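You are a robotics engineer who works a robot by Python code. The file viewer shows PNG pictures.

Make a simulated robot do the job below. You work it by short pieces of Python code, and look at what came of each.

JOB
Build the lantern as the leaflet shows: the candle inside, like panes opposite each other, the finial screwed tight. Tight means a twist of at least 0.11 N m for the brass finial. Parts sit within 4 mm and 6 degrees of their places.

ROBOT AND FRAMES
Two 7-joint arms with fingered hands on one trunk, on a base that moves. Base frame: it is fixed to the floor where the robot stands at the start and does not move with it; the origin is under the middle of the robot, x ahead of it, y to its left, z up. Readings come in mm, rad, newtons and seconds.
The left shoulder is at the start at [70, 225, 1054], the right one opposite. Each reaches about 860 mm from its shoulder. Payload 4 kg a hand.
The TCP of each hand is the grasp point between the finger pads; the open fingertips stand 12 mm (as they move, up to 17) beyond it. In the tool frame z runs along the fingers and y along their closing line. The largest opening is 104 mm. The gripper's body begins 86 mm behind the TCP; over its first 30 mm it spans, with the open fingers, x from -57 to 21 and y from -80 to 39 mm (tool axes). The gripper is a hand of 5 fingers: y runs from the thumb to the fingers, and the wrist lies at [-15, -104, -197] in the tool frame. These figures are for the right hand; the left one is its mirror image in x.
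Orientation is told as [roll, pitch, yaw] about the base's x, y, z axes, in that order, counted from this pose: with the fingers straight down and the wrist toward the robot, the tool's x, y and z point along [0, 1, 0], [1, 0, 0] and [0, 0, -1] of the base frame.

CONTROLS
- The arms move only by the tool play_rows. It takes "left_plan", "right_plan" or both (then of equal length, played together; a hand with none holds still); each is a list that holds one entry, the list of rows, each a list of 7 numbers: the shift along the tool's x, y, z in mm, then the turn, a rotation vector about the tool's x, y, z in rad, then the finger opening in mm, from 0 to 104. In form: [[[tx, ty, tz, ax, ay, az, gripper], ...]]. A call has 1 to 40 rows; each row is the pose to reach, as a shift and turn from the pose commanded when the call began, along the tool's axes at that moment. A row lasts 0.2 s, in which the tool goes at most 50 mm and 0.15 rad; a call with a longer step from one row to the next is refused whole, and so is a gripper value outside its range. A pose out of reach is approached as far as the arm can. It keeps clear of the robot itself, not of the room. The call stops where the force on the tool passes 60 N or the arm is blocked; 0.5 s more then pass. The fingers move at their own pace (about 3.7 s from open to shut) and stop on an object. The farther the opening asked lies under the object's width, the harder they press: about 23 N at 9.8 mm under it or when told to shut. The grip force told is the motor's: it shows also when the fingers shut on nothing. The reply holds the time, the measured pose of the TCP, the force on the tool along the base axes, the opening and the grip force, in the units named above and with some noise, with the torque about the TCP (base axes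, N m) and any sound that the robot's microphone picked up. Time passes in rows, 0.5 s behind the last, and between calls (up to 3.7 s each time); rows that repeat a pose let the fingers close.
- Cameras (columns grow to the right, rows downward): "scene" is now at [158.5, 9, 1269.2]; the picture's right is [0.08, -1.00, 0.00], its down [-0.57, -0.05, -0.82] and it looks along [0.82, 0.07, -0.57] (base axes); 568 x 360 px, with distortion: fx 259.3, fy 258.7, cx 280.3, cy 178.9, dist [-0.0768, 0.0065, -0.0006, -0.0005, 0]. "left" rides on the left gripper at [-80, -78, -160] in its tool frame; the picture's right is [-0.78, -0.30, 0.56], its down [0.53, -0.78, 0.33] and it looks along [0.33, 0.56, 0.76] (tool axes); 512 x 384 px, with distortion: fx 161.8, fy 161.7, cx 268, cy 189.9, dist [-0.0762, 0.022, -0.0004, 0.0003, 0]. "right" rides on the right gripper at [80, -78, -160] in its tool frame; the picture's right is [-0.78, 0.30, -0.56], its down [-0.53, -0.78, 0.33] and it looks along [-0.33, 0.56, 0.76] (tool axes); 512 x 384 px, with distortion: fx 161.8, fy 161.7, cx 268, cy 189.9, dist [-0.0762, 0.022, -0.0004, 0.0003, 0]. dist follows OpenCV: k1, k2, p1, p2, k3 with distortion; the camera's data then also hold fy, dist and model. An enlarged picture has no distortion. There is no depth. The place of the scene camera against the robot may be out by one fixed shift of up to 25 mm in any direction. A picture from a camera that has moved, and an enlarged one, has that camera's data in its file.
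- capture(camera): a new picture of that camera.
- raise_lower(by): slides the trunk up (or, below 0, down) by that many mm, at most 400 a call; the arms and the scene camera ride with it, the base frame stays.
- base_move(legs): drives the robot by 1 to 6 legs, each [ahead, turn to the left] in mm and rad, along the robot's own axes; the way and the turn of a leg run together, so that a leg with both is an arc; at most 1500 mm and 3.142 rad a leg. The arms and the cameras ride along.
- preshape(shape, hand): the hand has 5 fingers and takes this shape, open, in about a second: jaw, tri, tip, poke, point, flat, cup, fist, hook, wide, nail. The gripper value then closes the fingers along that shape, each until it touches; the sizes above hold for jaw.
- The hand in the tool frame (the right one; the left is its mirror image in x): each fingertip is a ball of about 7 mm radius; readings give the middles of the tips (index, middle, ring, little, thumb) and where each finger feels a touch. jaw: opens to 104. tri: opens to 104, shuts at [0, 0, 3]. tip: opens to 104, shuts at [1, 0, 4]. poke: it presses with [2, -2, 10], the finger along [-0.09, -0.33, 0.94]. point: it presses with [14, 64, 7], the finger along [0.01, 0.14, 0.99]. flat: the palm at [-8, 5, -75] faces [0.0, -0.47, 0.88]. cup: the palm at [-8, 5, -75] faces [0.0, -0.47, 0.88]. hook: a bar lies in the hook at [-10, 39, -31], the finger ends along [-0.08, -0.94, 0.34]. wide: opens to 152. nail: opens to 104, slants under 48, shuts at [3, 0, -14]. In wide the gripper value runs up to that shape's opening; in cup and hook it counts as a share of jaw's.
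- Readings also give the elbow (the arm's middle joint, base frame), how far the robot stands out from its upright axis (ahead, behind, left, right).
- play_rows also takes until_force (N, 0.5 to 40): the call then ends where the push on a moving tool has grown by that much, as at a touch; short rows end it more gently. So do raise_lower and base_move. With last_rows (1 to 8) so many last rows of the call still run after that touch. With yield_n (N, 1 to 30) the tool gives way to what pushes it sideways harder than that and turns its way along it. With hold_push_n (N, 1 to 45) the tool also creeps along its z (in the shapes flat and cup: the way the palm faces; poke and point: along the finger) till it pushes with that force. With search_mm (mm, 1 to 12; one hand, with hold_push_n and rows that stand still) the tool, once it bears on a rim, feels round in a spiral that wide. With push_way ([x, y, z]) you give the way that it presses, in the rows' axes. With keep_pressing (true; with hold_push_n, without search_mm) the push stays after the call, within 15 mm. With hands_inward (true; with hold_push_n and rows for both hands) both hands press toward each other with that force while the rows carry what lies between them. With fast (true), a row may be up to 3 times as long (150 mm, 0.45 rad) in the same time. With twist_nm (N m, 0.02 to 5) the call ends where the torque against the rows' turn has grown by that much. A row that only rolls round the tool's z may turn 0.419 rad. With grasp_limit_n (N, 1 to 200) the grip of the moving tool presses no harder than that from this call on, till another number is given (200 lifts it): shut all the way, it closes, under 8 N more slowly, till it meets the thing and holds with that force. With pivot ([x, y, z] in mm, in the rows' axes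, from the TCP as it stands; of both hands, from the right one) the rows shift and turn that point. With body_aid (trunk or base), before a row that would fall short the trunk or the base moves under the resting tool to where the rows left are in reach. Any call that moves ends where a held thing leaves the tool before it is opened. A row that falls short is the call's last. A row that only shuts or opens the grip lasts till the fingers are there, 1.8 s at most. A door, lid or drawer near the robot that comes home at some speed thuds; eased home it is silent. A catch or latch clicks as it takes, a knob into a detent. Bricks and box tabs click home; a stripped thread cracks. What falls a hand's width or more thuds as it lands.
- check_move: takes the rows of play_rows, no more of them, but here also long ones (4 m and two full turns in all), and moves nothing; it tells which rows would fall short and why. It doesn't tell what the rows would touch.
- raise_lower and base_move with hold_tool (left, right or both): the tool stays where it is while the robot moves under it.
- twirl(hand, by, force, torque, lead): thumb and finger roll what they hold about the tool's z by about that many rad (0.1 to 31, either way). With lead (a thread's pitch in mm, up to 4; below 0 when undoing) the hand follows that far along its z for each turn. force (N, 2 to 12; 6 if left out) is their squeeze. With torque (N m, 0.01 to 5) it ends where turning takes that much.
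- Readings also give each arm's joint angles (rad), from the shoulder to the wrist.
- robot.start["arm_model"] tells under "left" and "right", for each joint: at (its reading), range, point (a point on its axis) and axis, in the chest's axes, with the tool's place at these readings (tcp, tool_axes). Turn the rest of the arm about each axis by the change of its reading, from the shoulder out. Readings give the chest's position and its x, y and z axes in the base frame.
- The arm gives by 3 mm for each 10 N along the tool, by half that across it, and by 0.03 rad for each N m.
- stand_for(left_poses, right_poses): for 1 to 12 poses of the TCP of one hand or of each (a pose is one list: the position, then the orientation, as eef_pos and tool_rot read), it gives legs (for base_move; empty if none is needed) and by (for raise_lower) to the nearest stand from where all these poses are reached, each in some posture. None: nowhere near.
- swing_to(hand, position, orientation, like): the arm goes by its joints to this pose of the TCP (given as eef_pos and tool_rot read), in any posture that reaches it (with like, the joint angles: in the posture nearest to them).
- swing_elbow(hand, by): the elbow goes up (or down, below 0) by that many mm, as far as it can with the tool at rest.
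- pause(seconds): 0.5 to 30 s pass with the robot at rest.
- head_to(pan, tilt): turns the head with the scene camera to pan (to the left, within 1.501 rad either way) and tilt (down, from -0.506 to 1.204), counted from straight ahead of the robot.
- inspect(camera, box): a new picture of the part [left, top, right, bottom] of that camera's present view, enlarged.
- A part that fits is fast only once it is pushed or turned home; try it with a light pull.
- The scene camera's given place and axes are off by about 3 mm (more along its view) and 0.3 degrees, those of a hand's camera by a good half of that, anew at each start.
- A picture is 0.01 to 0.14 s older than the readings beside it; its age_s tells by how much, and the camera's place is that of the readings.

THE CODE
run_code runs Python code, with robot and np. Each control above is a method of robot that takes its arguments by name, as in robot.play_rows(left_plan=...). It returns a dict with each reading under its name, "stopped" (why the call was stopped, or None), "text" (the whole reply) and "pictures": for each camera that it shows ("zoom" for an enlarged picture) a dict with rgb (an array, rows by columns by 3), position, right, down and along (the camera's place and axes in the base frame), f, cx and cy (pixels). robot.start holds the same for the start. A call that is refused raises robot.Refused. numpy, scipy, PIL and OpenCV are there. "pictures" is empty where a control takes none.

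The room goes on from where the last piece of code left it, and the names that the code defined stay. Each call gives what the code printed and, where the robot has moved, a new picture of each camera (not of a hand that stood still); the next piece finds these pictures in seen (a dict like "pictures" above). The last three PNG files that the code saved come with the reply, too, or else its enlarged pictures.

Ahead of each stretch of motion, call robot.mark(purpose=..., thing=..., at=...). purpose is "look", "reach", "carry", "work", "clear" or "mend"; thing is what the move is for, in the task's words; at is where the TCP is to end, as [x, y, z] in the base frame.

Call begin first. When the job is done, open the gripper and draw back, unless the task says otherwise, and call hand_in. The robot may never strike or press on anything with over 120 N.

Request:
begin()

```text
The code runs in /workdir/runs/start0.
clock: 0.0
left_eef_pos: [586.5, 231.2, 1055.4]
left_tool_rot: [0.0, 0.0, -0.001]
left_contact_force: [-0.6, -0.2, -0.6]
left_torque: [0.0, 0.01, -0.02]
left_finger_gap: 103.8
left_grip_force: 0.0
left_shape: jaw
left_fingertips: [[-6.2, 58.4, 3.2], [11.2, 59.4, 3.7], [27.3, 60.3, 0.0], [42.7, 57.2, -18.7], [0.1, -58.9, 2.0]]
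left_joint angles: [1.346, 0.541, -0.527, 1.677, 0.826, -2.011, 0.564]
left_elbow: [353.8, 390.6, 1005.8]
right_eef_pos: [497.3, -265.6, 1071.7]
right_tool_rot: [0.0, 0.0, -0.001]
right_contact_force: [-0.6, 0.3, 0.5]
right_torque: [0.0, 0.03, -0.01]
right_finger_gap: 103.7
right_grip_force: 0.0
right_shape: jaw
right_fingertips: [[6.0, 57.6, 2.7], [-10.8, 58.1, 4.3], [-27.9, 58.8, 0.0], [-43.4, 57.0, -18.4], [-0.1, -58.3, 2.1]]
right_joint angles: [1.431, 0.855, -0.613, 1.953, 1.199, -2.011, 0.773]
right_elbow: [293.6, -463.5, 1038.1]
trunk travel left (down, up): [-549.0, 391.0]
robot x, y, heading: [-1.9, -1.5, -0.003]
stands out: [663.0, 270.0, 466.0, 548.0]
chest position: [0.6, 0.2, 1054.5]
chest axes: [[1.0, 0.0, -0.0002], [0.0, 1.0, 0.0], [0.0002, 0.0, 1.0]]
head pan, tilt: [0.084, 0.607]
at 0 s; pictures: scene, right, left
```

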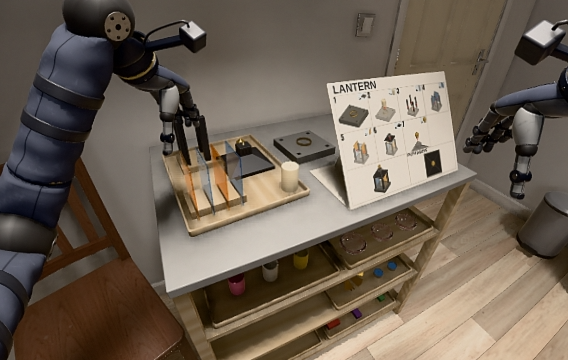

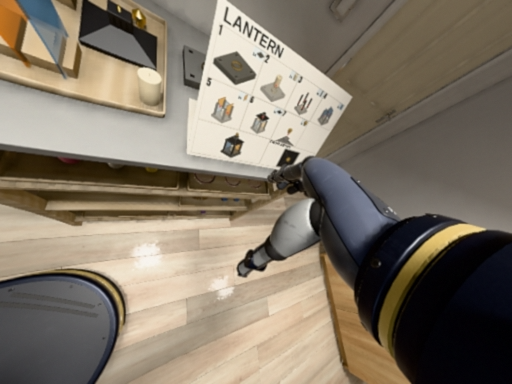

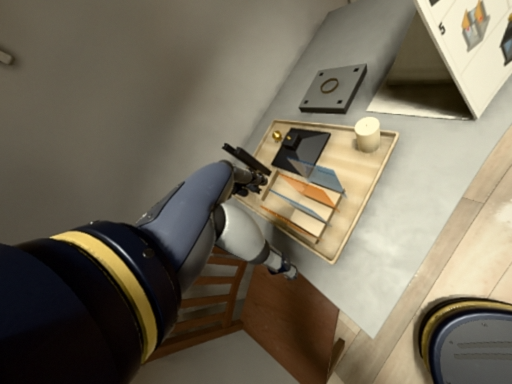

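```python
from PIL import Image
import cv2
def save(p,name,scale=1):
    im=Image.fromarray(p['rgb'])
    if scale!=1: im=im.resize((int(im.width*scale),int(im.height*scale)),Image.LANCZOS)
    im.save(name)
r=robot.inspect(camera="scene",box=[325,65,465,215]); z1=r['pictures']['zoom']; print(z1['rgb'].shape, r['text'])
save(z1,'a.png')
r=robot.inspect(camera="scene",box=[150,100,350,245]); z2=r['pictures']['zoom']
save(z2,'b.png')
print({k:v for k,v in z2.items() if k!='rgb'})
print(robot.start.keys())
print(robot.start['arm_model'])
print({k:v for k,v in robot.start['pictures']['scene'].items() if k!='rgb'})
```

```text
(357, 568, 3) 2.25 times; it has an f, cx and cy of its own
{'position': array([ 158.5,    9. , 1269.2]), 'right': array([ 0.0833, -0.9965,  0.    ]), 'down': array([-0.5691, -0.0476, -0.8209]), 'along': array([ 0.818 ,  0.0684, -0.5711]), 'f': 621.3, 'cx': 359.5, 'cy': 194.5, 'age_s': 0.027}
dict_keys(['stopped', 'text', 'clock', 'left_eef_pos', 'left_tool_rot', 'left_contact_force', 'left_torque', 'left_finger_gap', 'left_grip_force', 'left_shape', 'left_fingertips', 'left_joint angles', 'left_elbow', 'right_eef_pos', 'right_tool_rot', 'right_contact_force', 'right_torque', 'right_finger_gap', 'right_grip_force', 'right_shape', 'right_fingertips', 'right_joint angles', 'right_elbow', 'trunk travel left (down, up)', 'robot x, y, heading', 'stands out', 'chest position', 'chest axes', 'head pan, tilt', 'pictures', 'arm_model'])
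{'left': {'at': [1.3453, 0.54192, -0.52709, 1.67639, 0.82502, -2.0101, 0.56287], 'range': [[-1.15192, 2.96706], [-0.40143, 2.56563], [-2.56563, 2.56563], [0.03491, 2.51327], [-2.86234, 2.86234], [-2.00713, 2.00713], [-3.00197, 3.00197]], 'point': [[69.8, 155.0, 0.1], [69.8, 225.0, 0.1], [152.5, 276.1, -18.9], [354.3, 386.6, -47.4], [407.1, 348.0, 29.8], [482.0, 246.2, 198.5], [515.1, 246.2, 154.6]], 'axis': [[0.0, -1.0, 0.0], [0.2235, 0.0, 0.9747], [-0.8351, -0.5158, 0.1915], [0.3221, -0.7404, -0.5899], [-0.3555, 0.483, -0.8002], [-0.426, -0.8458, -0.3212], [-0.6018, -0.0002, 0.7987]], 'slides': [False, False, False, False, False, False, False], 'tcp': [586.5, 231.3, 1.3], 'tool_axes': [[-0.0002, 1.0, 0.0001], [1.0, 0.0002, 0.0], [0.0, 0.0001, -1.0]]}, 'right': {'at': [1.43134, 0.85486, -0.61348, 1.95355, 1.19887, -2.0101, 0.77336], 'range': [[-1.15192, 2.96706], [-0.40143, 2.56563], [-2.56563, 2.56563], [0.03491, 2.51327], [-2.86234, 2.86234], [-2.00713, 2.00713], [-3.00197, 3.00197]], 'point': [[69.8, -155.0, 0.1], [69.8, -225.0, 0.1], [134.1, -299.7, -8.9], [295.2, -466.4, -15.0], [337.2, -414.9, 61.3], [392.3, -281.6, 215.0], [425.4, -281.6, 171.1]], 'axis': [[0.0, -1.0, 0.0], [-0.1387, 0.0, -0.9903], [0.65, -0.7545, -0.091], [-0.5311, -0.5367, 0.6557], [0.2615, 0.6323, 0.7293], [0.5579, -0.7156, 0.4204], [0.6017, -0.0001, -0.7987]], 'slides': [False, False, False, False, False, False, False], 'tcp': [496.8, -266.6, 17.8], 'tool_axes': [[0.0002, 1.0, 0.0], [1.0, -0.0002, -0.0002], [-0.0002, 0.0, -1.0]]}}
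{'position': array([ 158.5,    9. , 1269.2]), 'right': array([ 0.0833, -0.9965,  0.    ]), 'down': array([-0.5691, -0.0476, -0.8209]), 'along': array([ 0.818 ,  0.0684, -0.5711]), 'f': 259.3, 'cx': 280.3, 'cy': 178.9, 'fy': 258.7, 'dist': array([-0.0768,  0.0065, -0.0006, -0.0005,  0.    ]), 'model': 'radial', 'age_s': 0.027}
at 0 s; pictures: a.png, b.png
```

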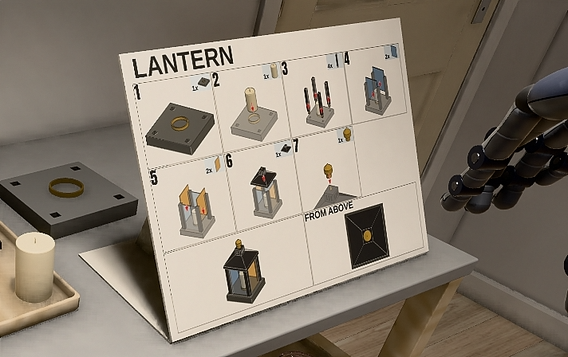

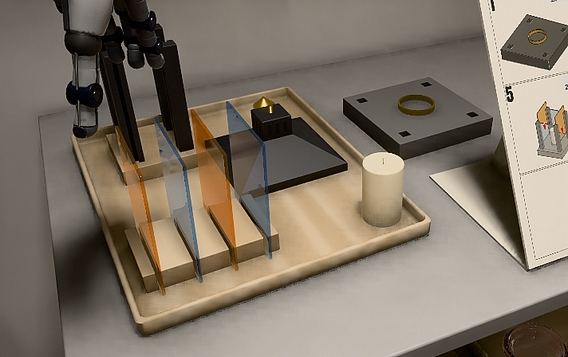

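```python
def zoom(cam,box):
    return robot.inspect(camera=cam,box=[float(b) for b in box])['pictures']['zoom']
def stack(ps,name,cols=2,scale=1):
    ims=[p['rgb'] if isinstance(p,dict) else p for p in ps]
    h=max(i.shape[0] for i in ims); w=max(i.shape[1] for i in ims)
    rows=(len(ims)+cols-1)//cols
    out=np.zeros((rows*h,cols*w,3),np.uint8)
    for k,i in enumerate(ims):
        out[(k//cols)*h:(k//cols)*h+i.shape[0],(k%cols)*w:(k%cols)*w+i.shape[1]]=i
    im=Image.fromarray(out)
    if scale!=1: im=im.resize((int(im.width*scale),int(im.height*scale)),Image.LANCZOS)
    im.save(name)
def zc(cam,c,w):
    a=360/568 if cam=='scene' else 384/512
    return zoom(cam,[c[0]-w/2,c[1]-w*a/2,c[0]+w/2,c[1]+w*a/2])
stack([zc('scene',c,72) for c in [(366,110),(420,102),(372,145),(420,145)]],'a.png',2,1.3)
stack([zc('scene',c,72) for c in [(382,180),(430,165)]],'b.png',2,1.3)
```

```text
at 0 s; pictures: a.png, b.png
```

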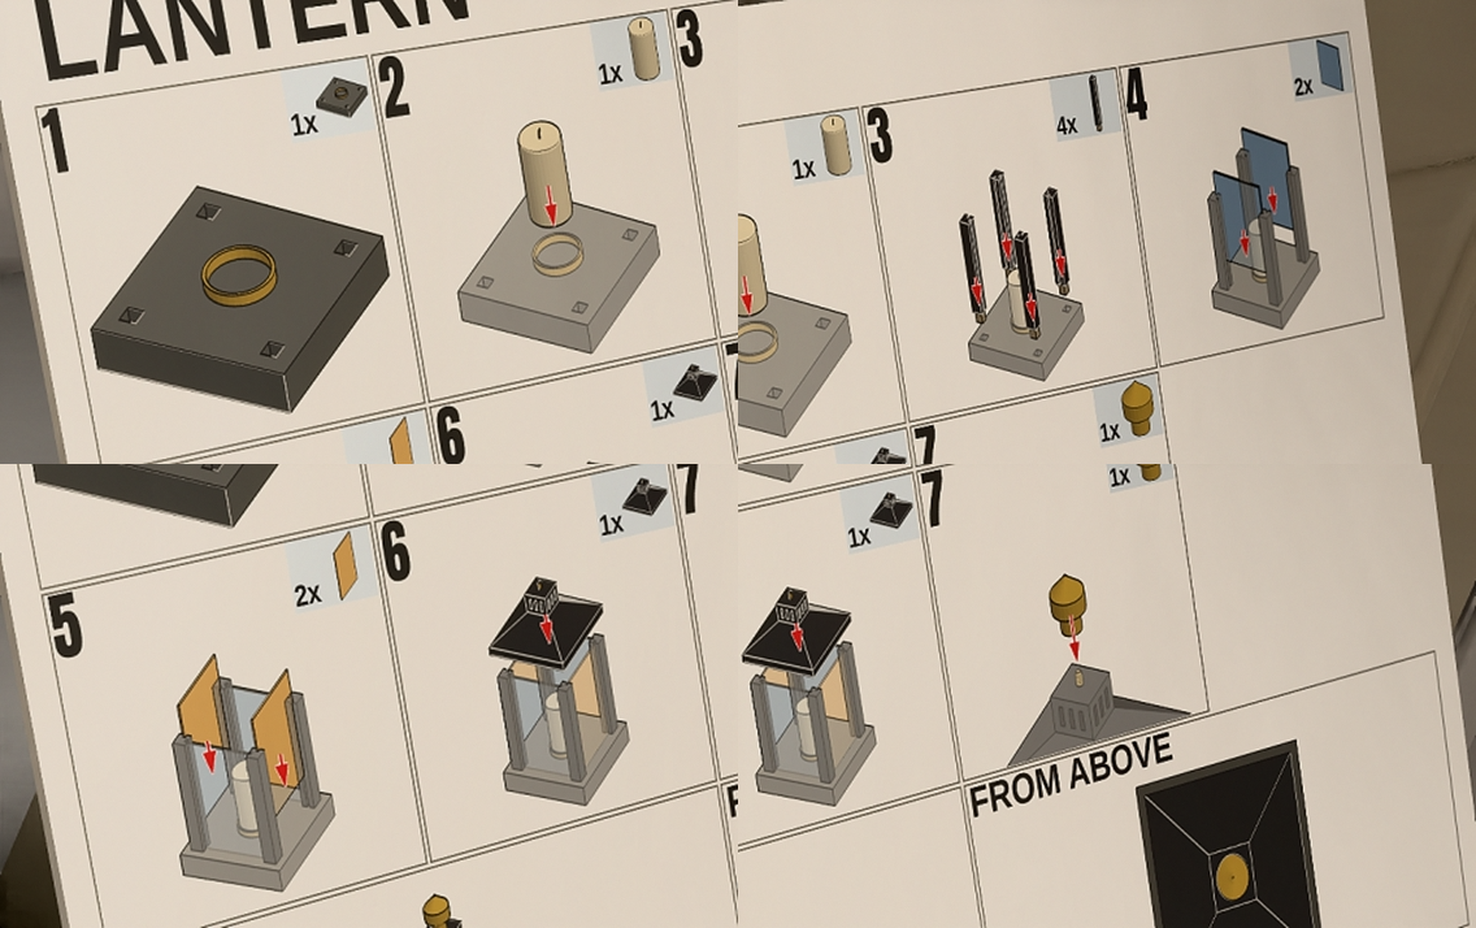

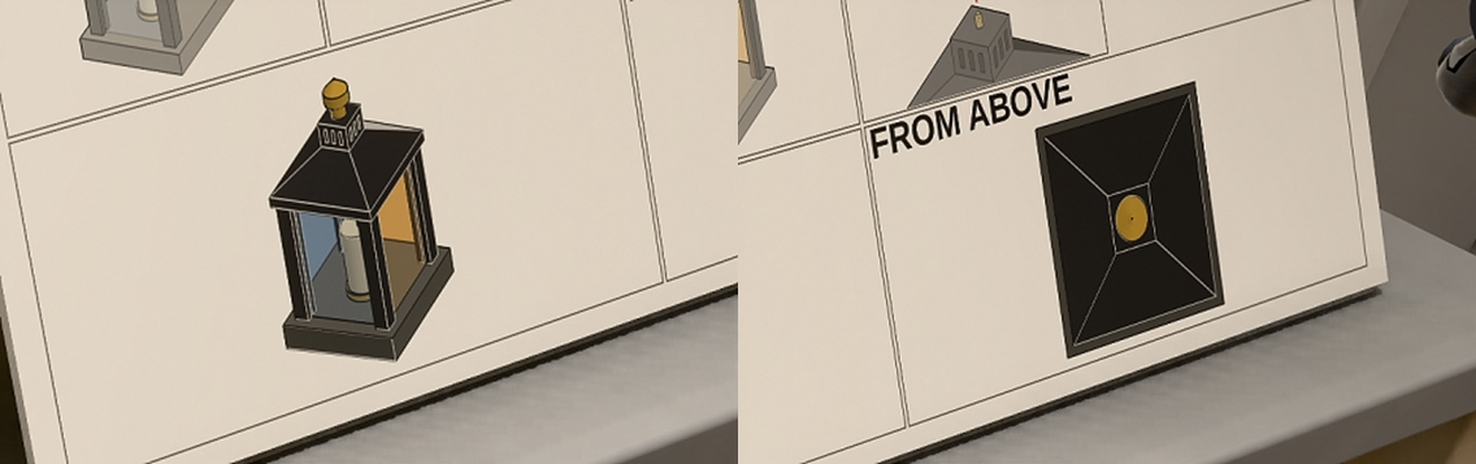

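```python
stack([zc('scene',c,w) for c,w in [((411,104),40),((437,101),40),((361,152),44),((392,140),44)]],'a.png',2,1.3)
stack([zc('scene',c,w) for c,w in [((195,140),95),((213,185),120),((252,155),95),((303,148),95)]],'b.png',2,1.3)
stack([zc('left',c,w) for c,w in [((248,168),85),((305,200),100),((297,145),85),((335,88),85)]],'c.png',2,1.4)
```

```text
at 0 s; pictures: a.png, b.png, c.png
```

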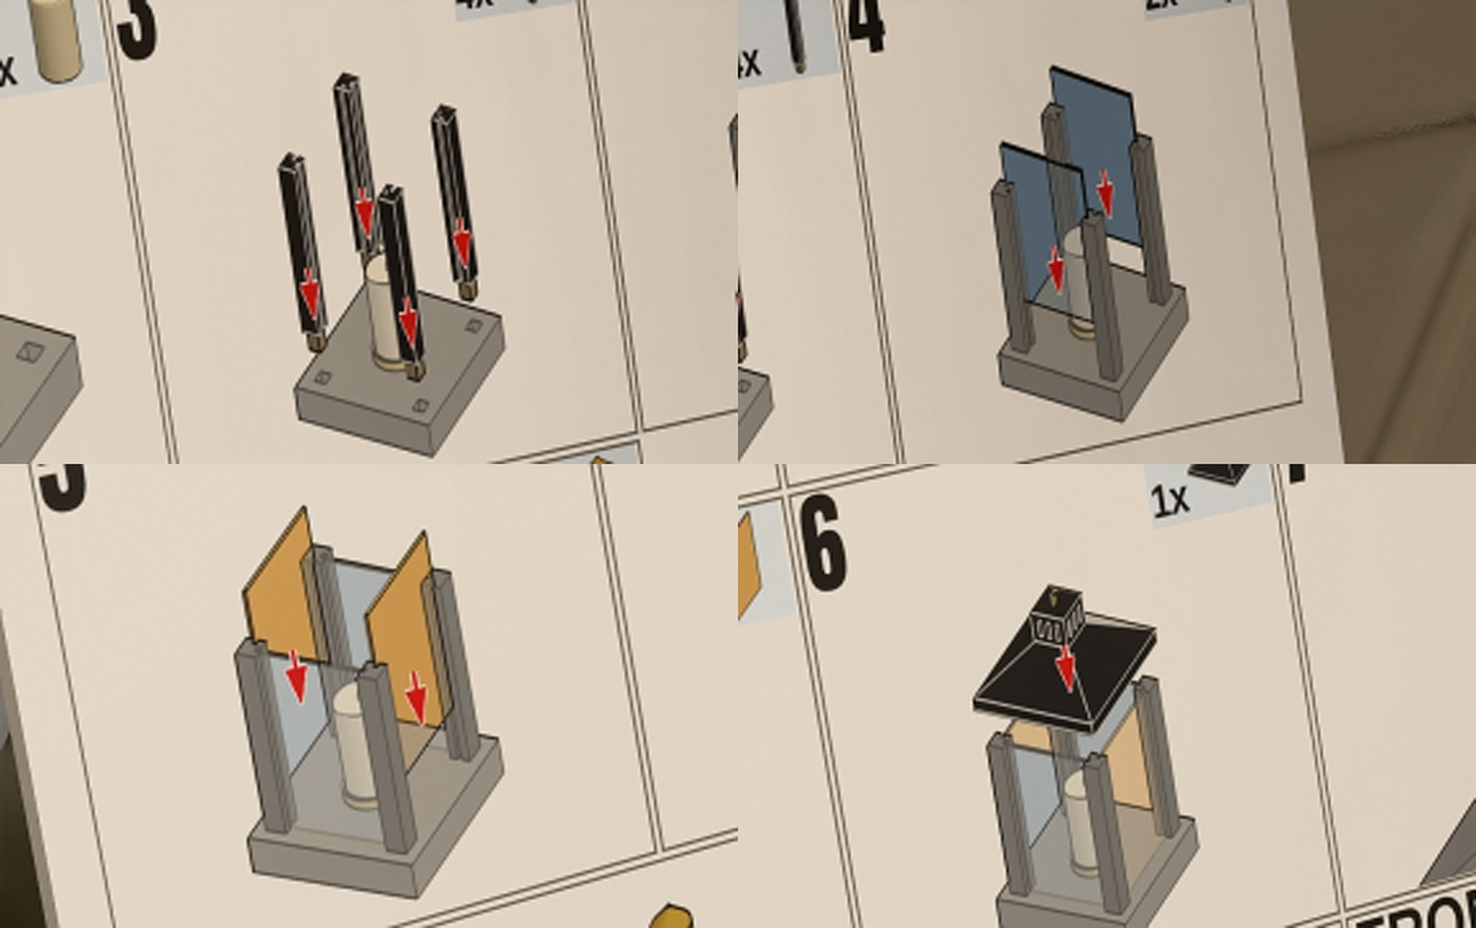

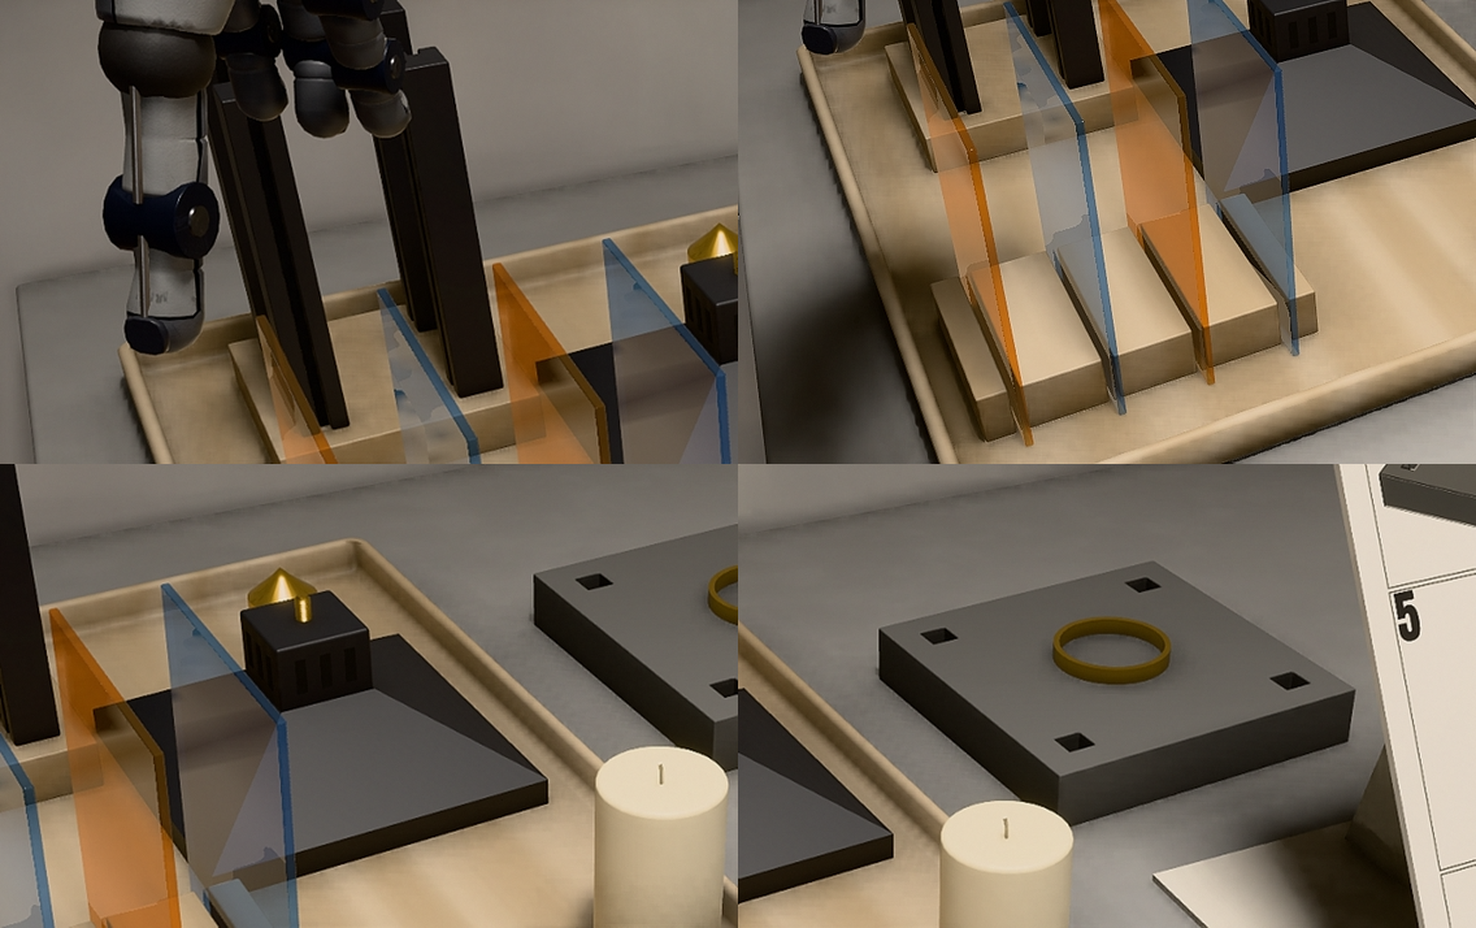

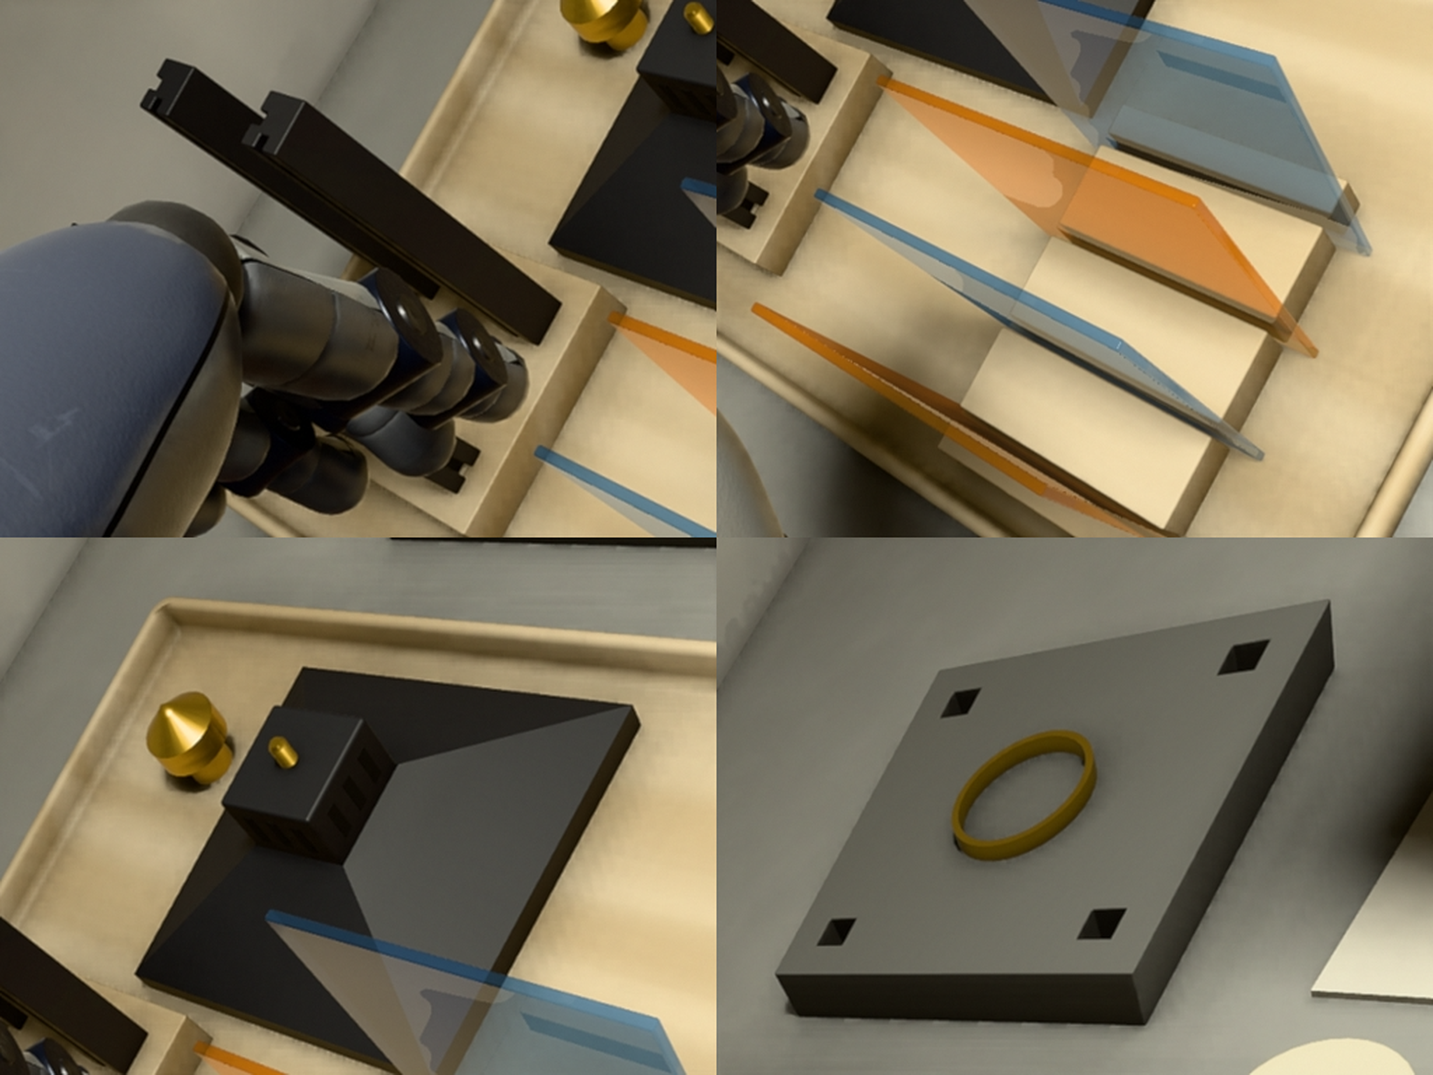

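```python
from scipy.spatial.transform import Rotation as Rot
from scipy.optimize import least_squares
np.set_printoptions(precision=3,suppress=True,linewidth=160)
P={}
def ray(p,uv):
    u,v=uv
    if 'dist' in p and p.get('dist') is not None:
        K=np.array([[p['f'],0,p['cx']],[0,p.get('fy',p['f']),p['cy']],[0,0,1.]])
        x,y=cv2.undistortPointsIter(np.array([[[u,v]]],float),K,np.array(p['dist'],float),None,None,(cv2.TERM_CRITERIA_COUNT|cv2.TERM_CRITERIA_EPS,100,1e-9))[0,0]
    else:
        x=(u-p['cx'])/p['f']; y=(v-p['cy'])/p['f']
    d=x*np.array(p['right'])+y*np.array(p['down'])+np.array(p['along'])
    return np.array(p['position'],float), d/np.linalg.norm(d)
def proj(p,X):
    X=np.atleast_2d(np.array(X,float))-np.array(p['position'])
    c=np.stack([X@np.array(p['right']),X@np.array(p['down']),X@np.array(p['along'])],1)
    if 'dist' in p and p.get('dist') is not None:
        K=np.array([[p['f'],0,p['cx']],[0,p.get('fy',p['f']),p['cy']],[0,0,1.]])
        return cv2.projectPoints(c,np.zeros(3),np.zeros(3),K,np.array(p['dist'],float))[0][:,0]
    return np.stack([p['cx']+p['f']*c[:,0]/c[:,2],p['cy']+p['f']*c[:,1]/c[:,2]],1)
def tri(obs):
    A=np.zeros((3,3));b=np.zeros(3);rs=[]
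    for p,uv in obs:
        o,d=ray(p,uv);M=np.eye(3)-np.outer(d,d);A+=M;b+=M@o;rs.append((o,M))
    X=np.linalg.solve(A,b)
    return X,[round(float(np.linalg.norm(M@(X-o))),2) for o,M in rs]
def onz(p,uv,z):
    o,d=ray(p,uv); return o+d*(z-o[2])/d[2]
P['s_base']=zc('scene',(303,148),95)
P['l_base']=zc('left',(335,88),85)
P['r_base']=zc('right',(175,75),100)
save(P['s_base'],'a.png',2);save(P['l_base'],'b.png',2);save(P['r_base'],'c.png',2)
for k in P: print(k,P[k]['rgb'].shape,{kk:v for kk,v in P[k].items() if kk!='rgb'})
```

```text
s_base (357, 568, 3) {'position': array([ 158.5,    9. , 1269.2]), 'right': array([ 0.083, -0.997,  0.   ]), 'down': array([-0.569, -0.048, -0.821]), 'along': array([ 0.818,  0.068, -0.571]), 'f': 1518.8, 'cx': 149.0, 'cy': 361.8, 'age_s': 0.027}
l_base (384, 512, 3) {'position': array([ 510.7,  151.2, 1215.5]), 'right': array([-0.295, -0.777, -0.557]), 'down': array([-0.777,  0.534, -0.333]), 'along': array([ 0.556,  0.334, -0.761]), 'f': 870.6, 'cx': -124.4, 'cy': 766.3, 'age_s': 0.049}
r_base (384, 512, 3) {'position': array([ 417.9, -186.9, 1230.5]), 'right': array([ 0.296, -0.776,  0.557]), 'down': array([-0.776, -0.535, -0.334]), 'along': array([ 0.557, -0.333, -0.761]), 'f': 741.4, 'cx': 707.1, 'cy': 746.6, 'age_s': 0.023}
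at 0 s; pictures: a.png, b.png, c.png
```

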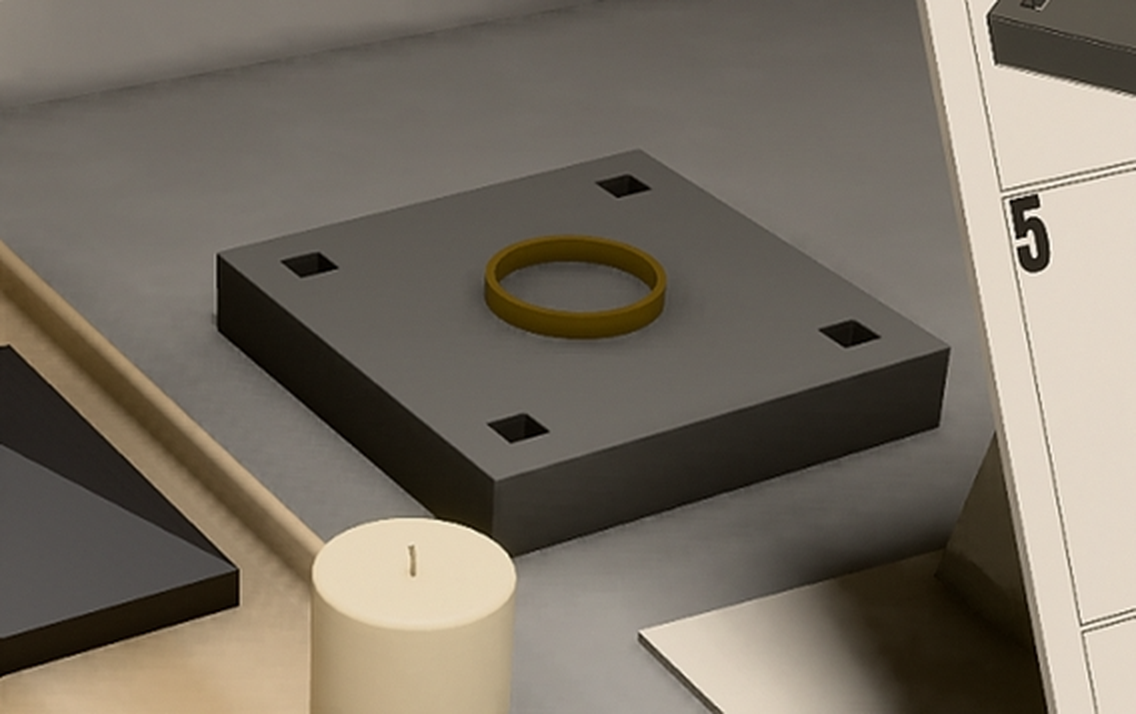

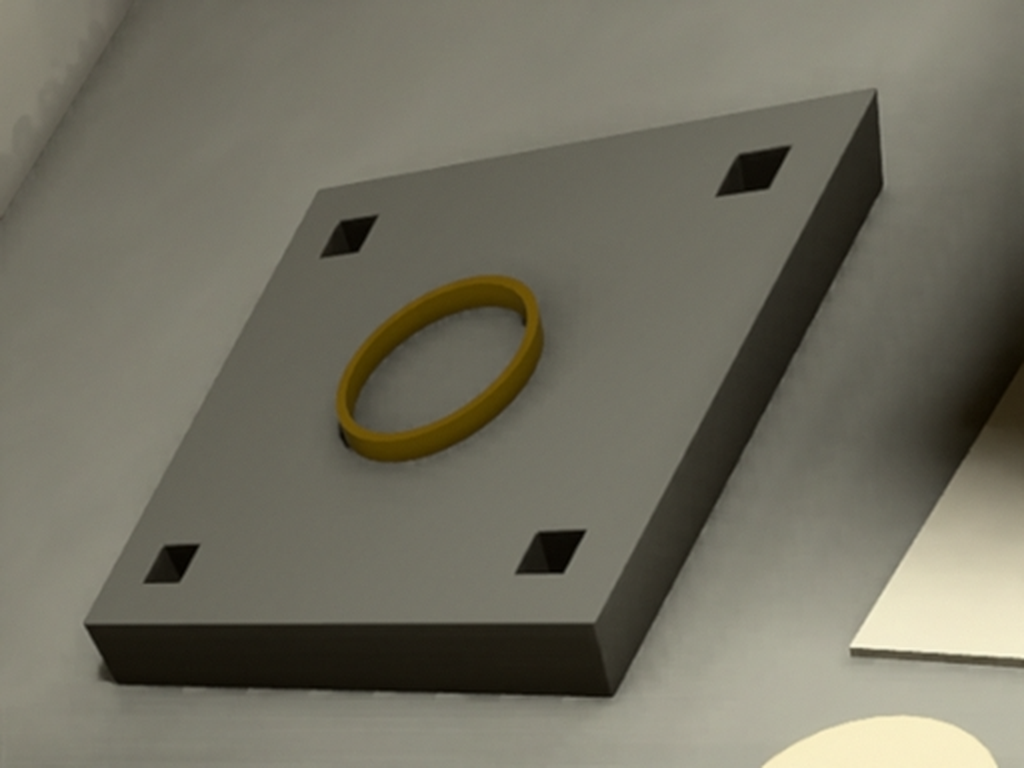

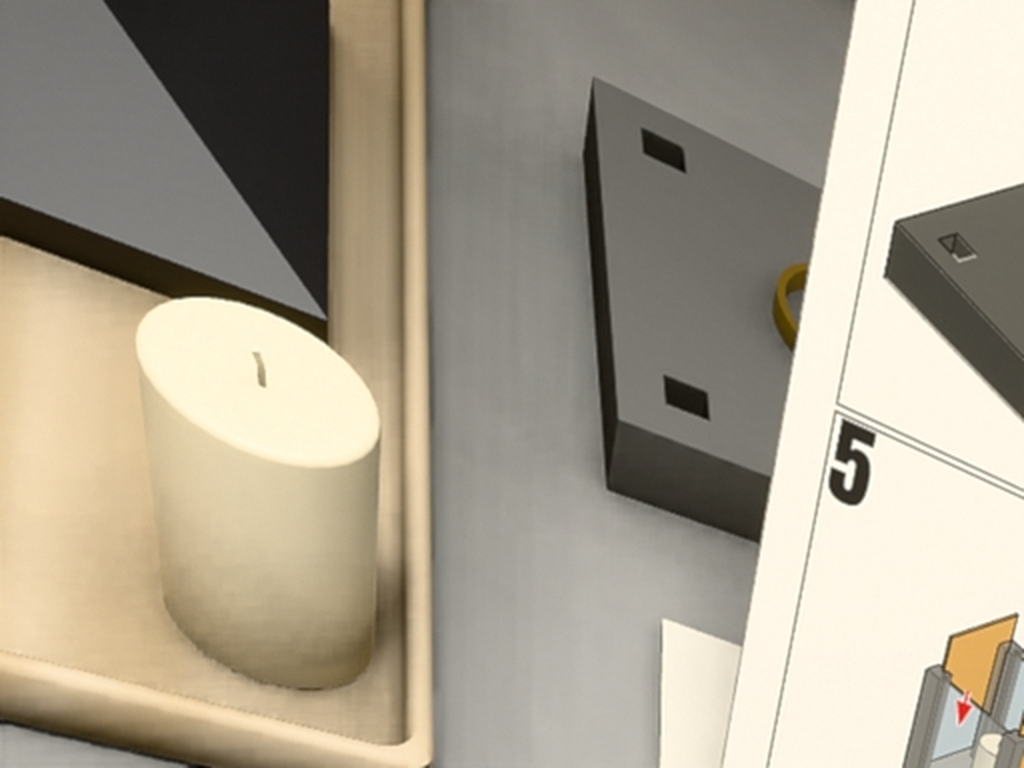

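```python
def h(u,v,s=2): return ((u+0.5)/s-0.5,(v+0.5)/s-0.5)
S,L,R_=P['s_base'],P['l_base'],P['r_base']
feat={
'cFL':[(S,h(217,253)),(L,h(85,624)),(R_,h(594,77))],
'cNL':[(S,h(495,481)),(L,h(595,623)),(R_,h(619,420))],
'cNR':[(S,h(950,348)),(L,h(877,88))],
'cFR':[(S,h(639,148)),(L,h(319,190))],
'hFL':[(S,h(310,265)),(L,h(172,564)),(R_,h(663,150))],
'hNL':[(S,h(519,427)),(L,h(551,552)),(R_,h(687,397))],
'hNR':[(S,h(850,333)),(L,h(754,171))],
'hFR':[(S,h(623,185)),(L,h(349,236))],
'wick':[(S,h(413,576)),(R_,h(263,386))],
'leaf':[(S,h(639,633)),(L,h(850,648)),(R_,h(663,620))],
'bFL':[(S,h(218,329)),(L,h(116,683)),(R_,h(584,154))],
'bNR':[(S,h(939,425)),(L,h(883,187))],
}
for k,o in feat.items():
    print(k,tri(o), tri(o[1:]) if len(o)>2 else '')
P['s_tray']=zoom('scene',[150,100,350,245]);P['l_tray']=zoom('left',[215,110,425,268]);P['r_tray']=zoom('right',[0,0,190,142])
save(P['s_tray'],'a.png',2);save(P['l_tray'],'b.png',2);save(P['r_tray'],'c.png',2)
```

```text
cFL (array([958.888, 102.643, 873.75 ]), [3.57, 2.99, 0.76]) (array([961.599, 104.791, 870.414]), [0.56, 0.56])
cNL (array([840.941,  19.086, 870.851]), [4.18, 2.87, 1.48]) (array([842.125,  21.375, 868.948]), [0.14, 0.14])
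cNR (array([ 939.029, -109.158,  861.279]), [3.86, 3.86]) 
cFR (array([1057.165,  -21.447,  865.973]), [4.51, 4.51]) 
hFL (array([954.181,  75.764, 873.618]), [4.04, 3.15, 0.99]) (array([956.663,  78.105, 870.588]), [0.44, 0.44])
hNL (array([867.537,  13.934, 871.974]), [4.58, 3.22, 1.52]) (array([868.944,  16.396, 869.845]), [0.37, 0.37])
hNR (array([942.454, -80.848, 862.89 ]), [4.09, 4.09]) 
hFR (array([1029.449,  -16.374,  866.103]), [4.24, 4.24]) 
wick (array([712.769,  30.866, 922.961]), [0.5, 0.5]) 
leaf (array([809.697, -18.662, 847.067]), [4.68, 2.86, 2.05]) (array([810.397, -16.111, 845.983]), [0.1, 0.1])
bFL (array([960.061, 103.029, 848.824]), [3.48, 2.73, 0.97]) (array([962.631, 105.236, 845.689]), [0.21, 0.21])
bNR (array([ 937.829, -108.532,  836.724]), [4.25, 4.25])
at 0 s; pictures: a.png, b.png, c.png
```

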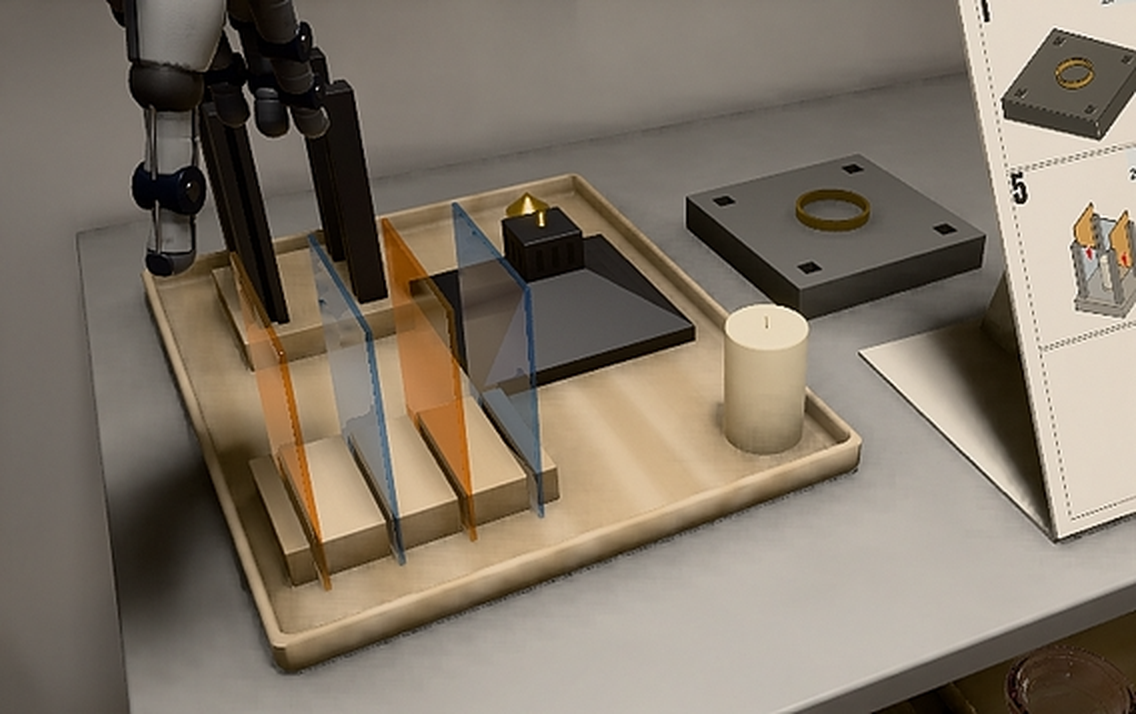

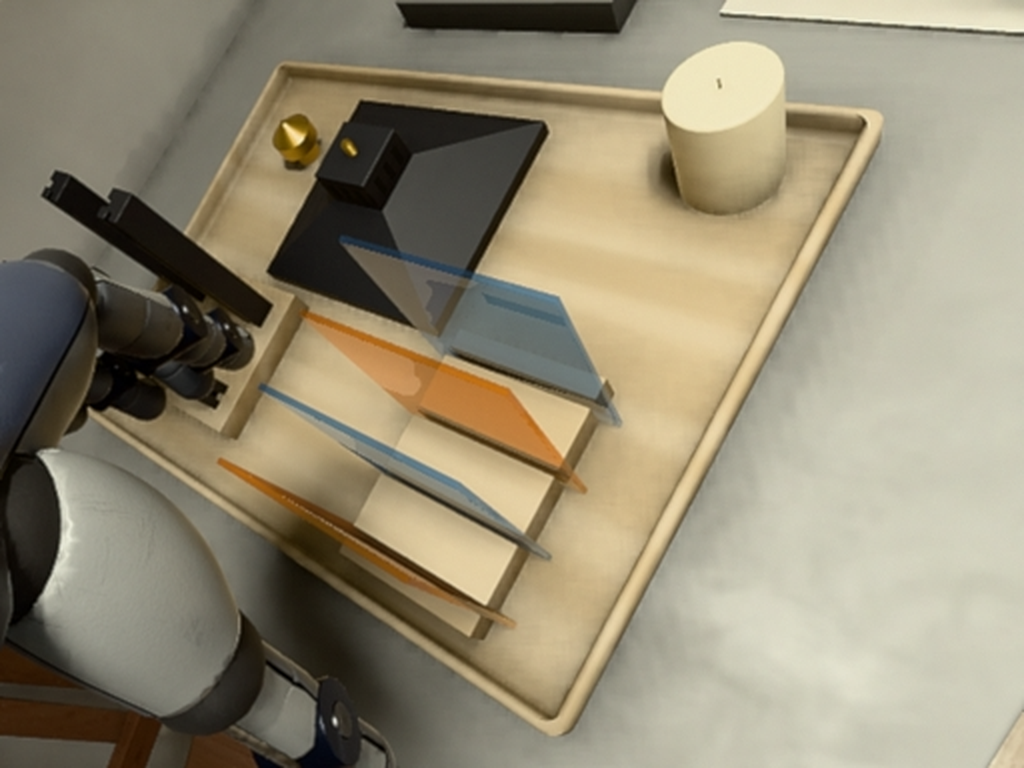

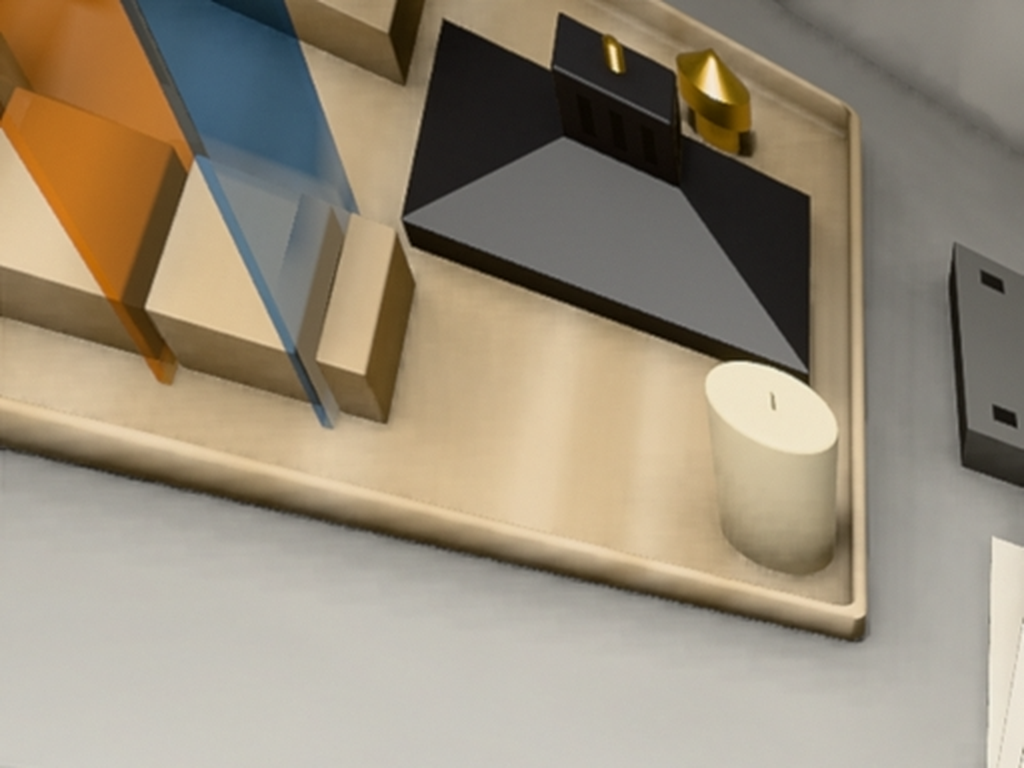

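```python
S2,L2,R2=P['s_tray'],P['l_tray'],P['r_tray']
feat.update({
'wick':[(S,h(413,576)),(L2,h(720,88)),(R_,h(263,386))],
'roofNR':[(S2,h(695,324)),(L2,h(544,121)),(R2,h(807,372))],
'roofFR':[(S2,h(604,235)),(L2,h(361,101)),(R2,h(811,197))],
'roofFL':[(S2,h(410,282)),(L2,h(267,271)),(R2,h(443,19))],
'fin':[(S2,h(528,193)),(L2,h(285,123)),(R2,h(711,48))],
'stud':[(S2,h(541,210)),(L2,h(345,142)),(R2,h(608,38))],
'p4nb':[(S2,h(541,517)),(L2,h(620,425)),(R2,h(329,427))],
'p3nb':[(S2,h(473,541)),(L2,h(585,491)),(R2,h(165,383))],
'p2nb':[(S2,h(403,564)),(L2,h(550,558))],
'p1nb':[(S2,h(328,589)),(L2,h(514,625))],
'p4nt':[(S2,h(528,287)),(L2,h(558,298))],
'p4ft':[(S2,h(455,204)),(L2,h(341,239))],
'p3nt':[(S2,h(452,310)),(L2,h(508,391))],
'p3ft':[(S2,h(385,219)),(L2,h(302,313))],
'p2nt':[(S2,h(369,333)),(L2,h(457,484))],
'p2ft':[(S2,h(310,235)),(L2,h(261,387))],
'p1nt':[(S2,h(282,357)),(L2,h(410,578))],
'p1ft':[(S2,h(232,252)),(L2,h(219,461))],
})
def corr(p,x):
    q=dict(p); Rm=Rot.from_rotvec(x[3:6]).as_matrix()
    q['position']=np.array(p['position'])+x[:3]
    for k in('right','down','along'): q[k]=Rm@np.array(p[k])
    return q
def which(p): 
    return 0 if abs(p['position'][0]-158.5)<1 else (1 if p['position'][1]>0 else 2)
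names=list(feat)
def res(x,show=False):
    out=[]
    for k in names:
        obs=[(corr(p,x[6*which(p):6*which(p)+6]),uv) for p,uv in feat[k]]
        X,e=tri(obs)
        if show: print(k,X,e)
        for p,uv in obs:
            out+=list((proj(p,X)[0]-uv)/0.6)
    out+=list(x[:3]/15)+list(x[3:6]/0.005)+list(x[6:9]/1.5)+list(x[9:12]/0.003)+list(x[12:15]/1.5)+list(x[15:18]/0.003)
    return np.array(out)
sol=least_squares(res,np.zeros(18),x_scale=[1,1,1,.002,.002,.002]*3,loss='soft_l1')
print(sol.x.reshape(3,6)); rr=res(sol.x,True); print(np.sqrt(np.mean(rr**2)))
x0cal=sol.x.copy()
```

```text
[[ 14.67    5.561 -11.381  -0.004   0.001   0.003]
 [ -1.12    0.32    0.502   0.     -0.002   0.   ]
 [  0.934  -0.376  -0.399   0.      0.002  -0.003]]
cFL [966.803 104.882 866.977] [0.31, 0.24, 0.22]
cNL [844.895  20.646 866.463] [0.18, 0.14, 0.04]
cNR [ 928.877 -101.365  866.439] [0.26, 0.26]
cFR [1049.776  -16.754  867.714] [0.06, 0.06]
hFL [961.522  77.747 867.218] [0.19, 0.1, 0.12]
hNL [871.97   15.496 867.3  ] [0.1, 0.08, 0.17]
hNR [933.463 -74.208 867.103] [0.01, 0.01]
hFR [1022.795  -11.88   867.66 ] [0.07, 0.07]
wick [722.739  36.159 913.463] [0.17, 0.18, 0.09]
leaf [812.559 -17.09  843.642] [0.15, 0.11, 0.09]
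bFL [967.787 105.219 841.998] [0.12, 0.23, 0.12]
bNR [ 928.201 -100.968  842.197] [0.28, 0.28]
roofNR [810.625  83.334 858.889] [0.44, 0.32, 0.42]
roofFR [922.987 158.36  857.189] [1.16, 0.88, 0.44]
roofFL [846.845 270.282 857.966] [0.21, 0.47, 0.27]
fin [919.996 206.638 887.698] [0.26, 1.21, 1.04]
stud [828.092 176.577 922.841] [0.41, 0.58, 0.5]
p4nb [640.612 143.472 846.522] [0.18, 0.19, 0.19]
p3nb [620.425 173.285 846.292] [0.17, 0.25, 0.1]
p2nb [600.326 202.608 846.955] [0.11, 0.11]
p1nb [580.51  232.52  846.962] [0.04, 0.04]
p4nt [641.967 139.146 979.704] [0.0, 0.0]
p4ft [724.077 194.317 977.133] [0.17, 0.17]
p3nt [623.18  168.945 977.425] [0.21, 0.21]
p3ft [702.246 223.272 978.511] [0.26, 0.26]
p2nt [603.802 199.518 976.124] [0.02, 0.02]
p2ft [682.036 253.149 978.944] [0.01, 0.01]
p1nt [583.082 228.991 975.789] [0.43, 0.43]
p1ft [662.869 283.423 978.64 ] [0.06, 0.06]
0.4542783354256009
at 0 s; pictures: none, as the robot has not moved
```

```python
def cc(p): return corr(p,x0cal[6*which(p):6*which(p)+6])
th=np.radians(34.6)
U=np.array([np.cos(th),np.sin(th),0]);V=np.array([-np.sin(th),np.cos(th),0]);Z=np.array([0,0,1.])
def tf(X): X=np.array(X,float); return np.array([X@U,X@V,X[2]])
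def ft(a): return a[0]*U+a[1]*V+a[2]*Z
for k in names: print(k, tf(tri([(cc(p),uv) for p,uv in feat[k]])[0]))
sp=robot.start['pictures']
s0,l0,r0=cc(sp['scene']),cc(sp['left']),cc(sp['right'])
print('table',[tf(onz(s0,uv,842)) for uv in [(167,291),(477,173),(152,147)]])
print('leaf bottom',[tf(onz(s0,uv,842)) for uv in [(350,209),(458,170),(310,170)]])
print('leaf top',[ (tf(tri(o)[0]),tri(o)[1]) for o in [[(s0,(444,71)),(r0,(352,97))]]])
print('chair',[tf(onz(s0,uv,450)) for uv in [(131,258),(190,335),(20,305)]])
print('chair l',[tf(onz(l0,uv,450)) for uv in [(338,308),(330,370),(243,330)]])
print('robot base',[onz(l0,uv,200) for uv in [(418,335),(440,302),(480,297)]],[onz(r0,uv,200) for uv in [(60,270),(105,277),(126,310)]])
save(sp['scene'],'a.png',2);save(sp['left'],'b.png',2);save(sp['right'],'c.png',2)
```

```text
cFL [ 855.367 -462.661  866.977]
cNL [ 707.187 -462.774  866.463]
cNR [ 707.033 -610.894  866.439]
cFR [ 854.596 -609.899  867.714]
hFL [ 835.612 -481.998  867.218]
hNL [ 726.55  -482.387  867.3  ]
hNR [ 726.229 -591.144  867.103]
hFR [ 835.153 -590.567  867.66 ]
wick [ 615.445 -380.64   913.463]
leaf [ 659.142 -475.473  843.642]
bFL [ 856.368 -462.943  841.998]
bNR [ 706.702 -610.183  842.197]
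roofNR [ 714.575 -391.713  858.889]
roofFR [ 849.668 -393.76   857.189]
roofFL [ 850.547 -258.396  857.966]
fin [ 874.621 -352.323  887.698]
stud [ 781.9   -324.88   922.841]
p4nb [ 608.781 -245.67   846.522]
p3nb [ 609.093 -209.668  846.292]
p2nb [ 609.2   -174.117  846.955]
p1nb [ 609.873 -138.243  846.962]
p4nt [ 607.44  -250.     979.704]
p4ft [ 706.356 -251.214  977.133]
p3nt [ 608.896 -214.804  977.425]
p3ft [ 704.828 -214.983  978.511]
p2nt [ 610.307 -178.635  976.124]
p2ft [ 705.158 -178.914  978.944]
p1nt [ 609.987 -142.609  975.789]
p1ft [ 706.572 -143.111  978.64 ]
table [array([465.539, -38.289, 842.   ]), array([ 399.771, -923.053,  842.   ]), array([1055.15 ,  -90.528,  842.   ])]
leaf bottom [array([ 474.363, -466.672,  842.   ]), array([ 440.526, -884.445,  842.   ]), array([ 665.087, -482.134,  842.   ])]
leaf top [(array([ 585.169, -884.946, 1104.659]), [0.54, 0.54])]
chair [array([972.817, 105.707, 450.   ]), array([579.495, -24.795, 450.   ]), array([935.821, 479.352, 450.   ])]
chair l [array([554.327,  88.793, 450.   ]), array([487.464, 286.131, 450.   ]), array([861.657, 495.413, 450.   ])]
robot base [array([210.566, 199.88 , 200.   ]), array([290.493,  57.518, 200.   ]), array([282.002, -59.535, 200.   ])] [array([260.2  ,  85.437, 200.   ]), array([277.962, -56.969, 200.   ]), array([ 191.543, -205.77 ,  200.   ])]
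at 0 s; pictures: a.png, b.png, c.png
```

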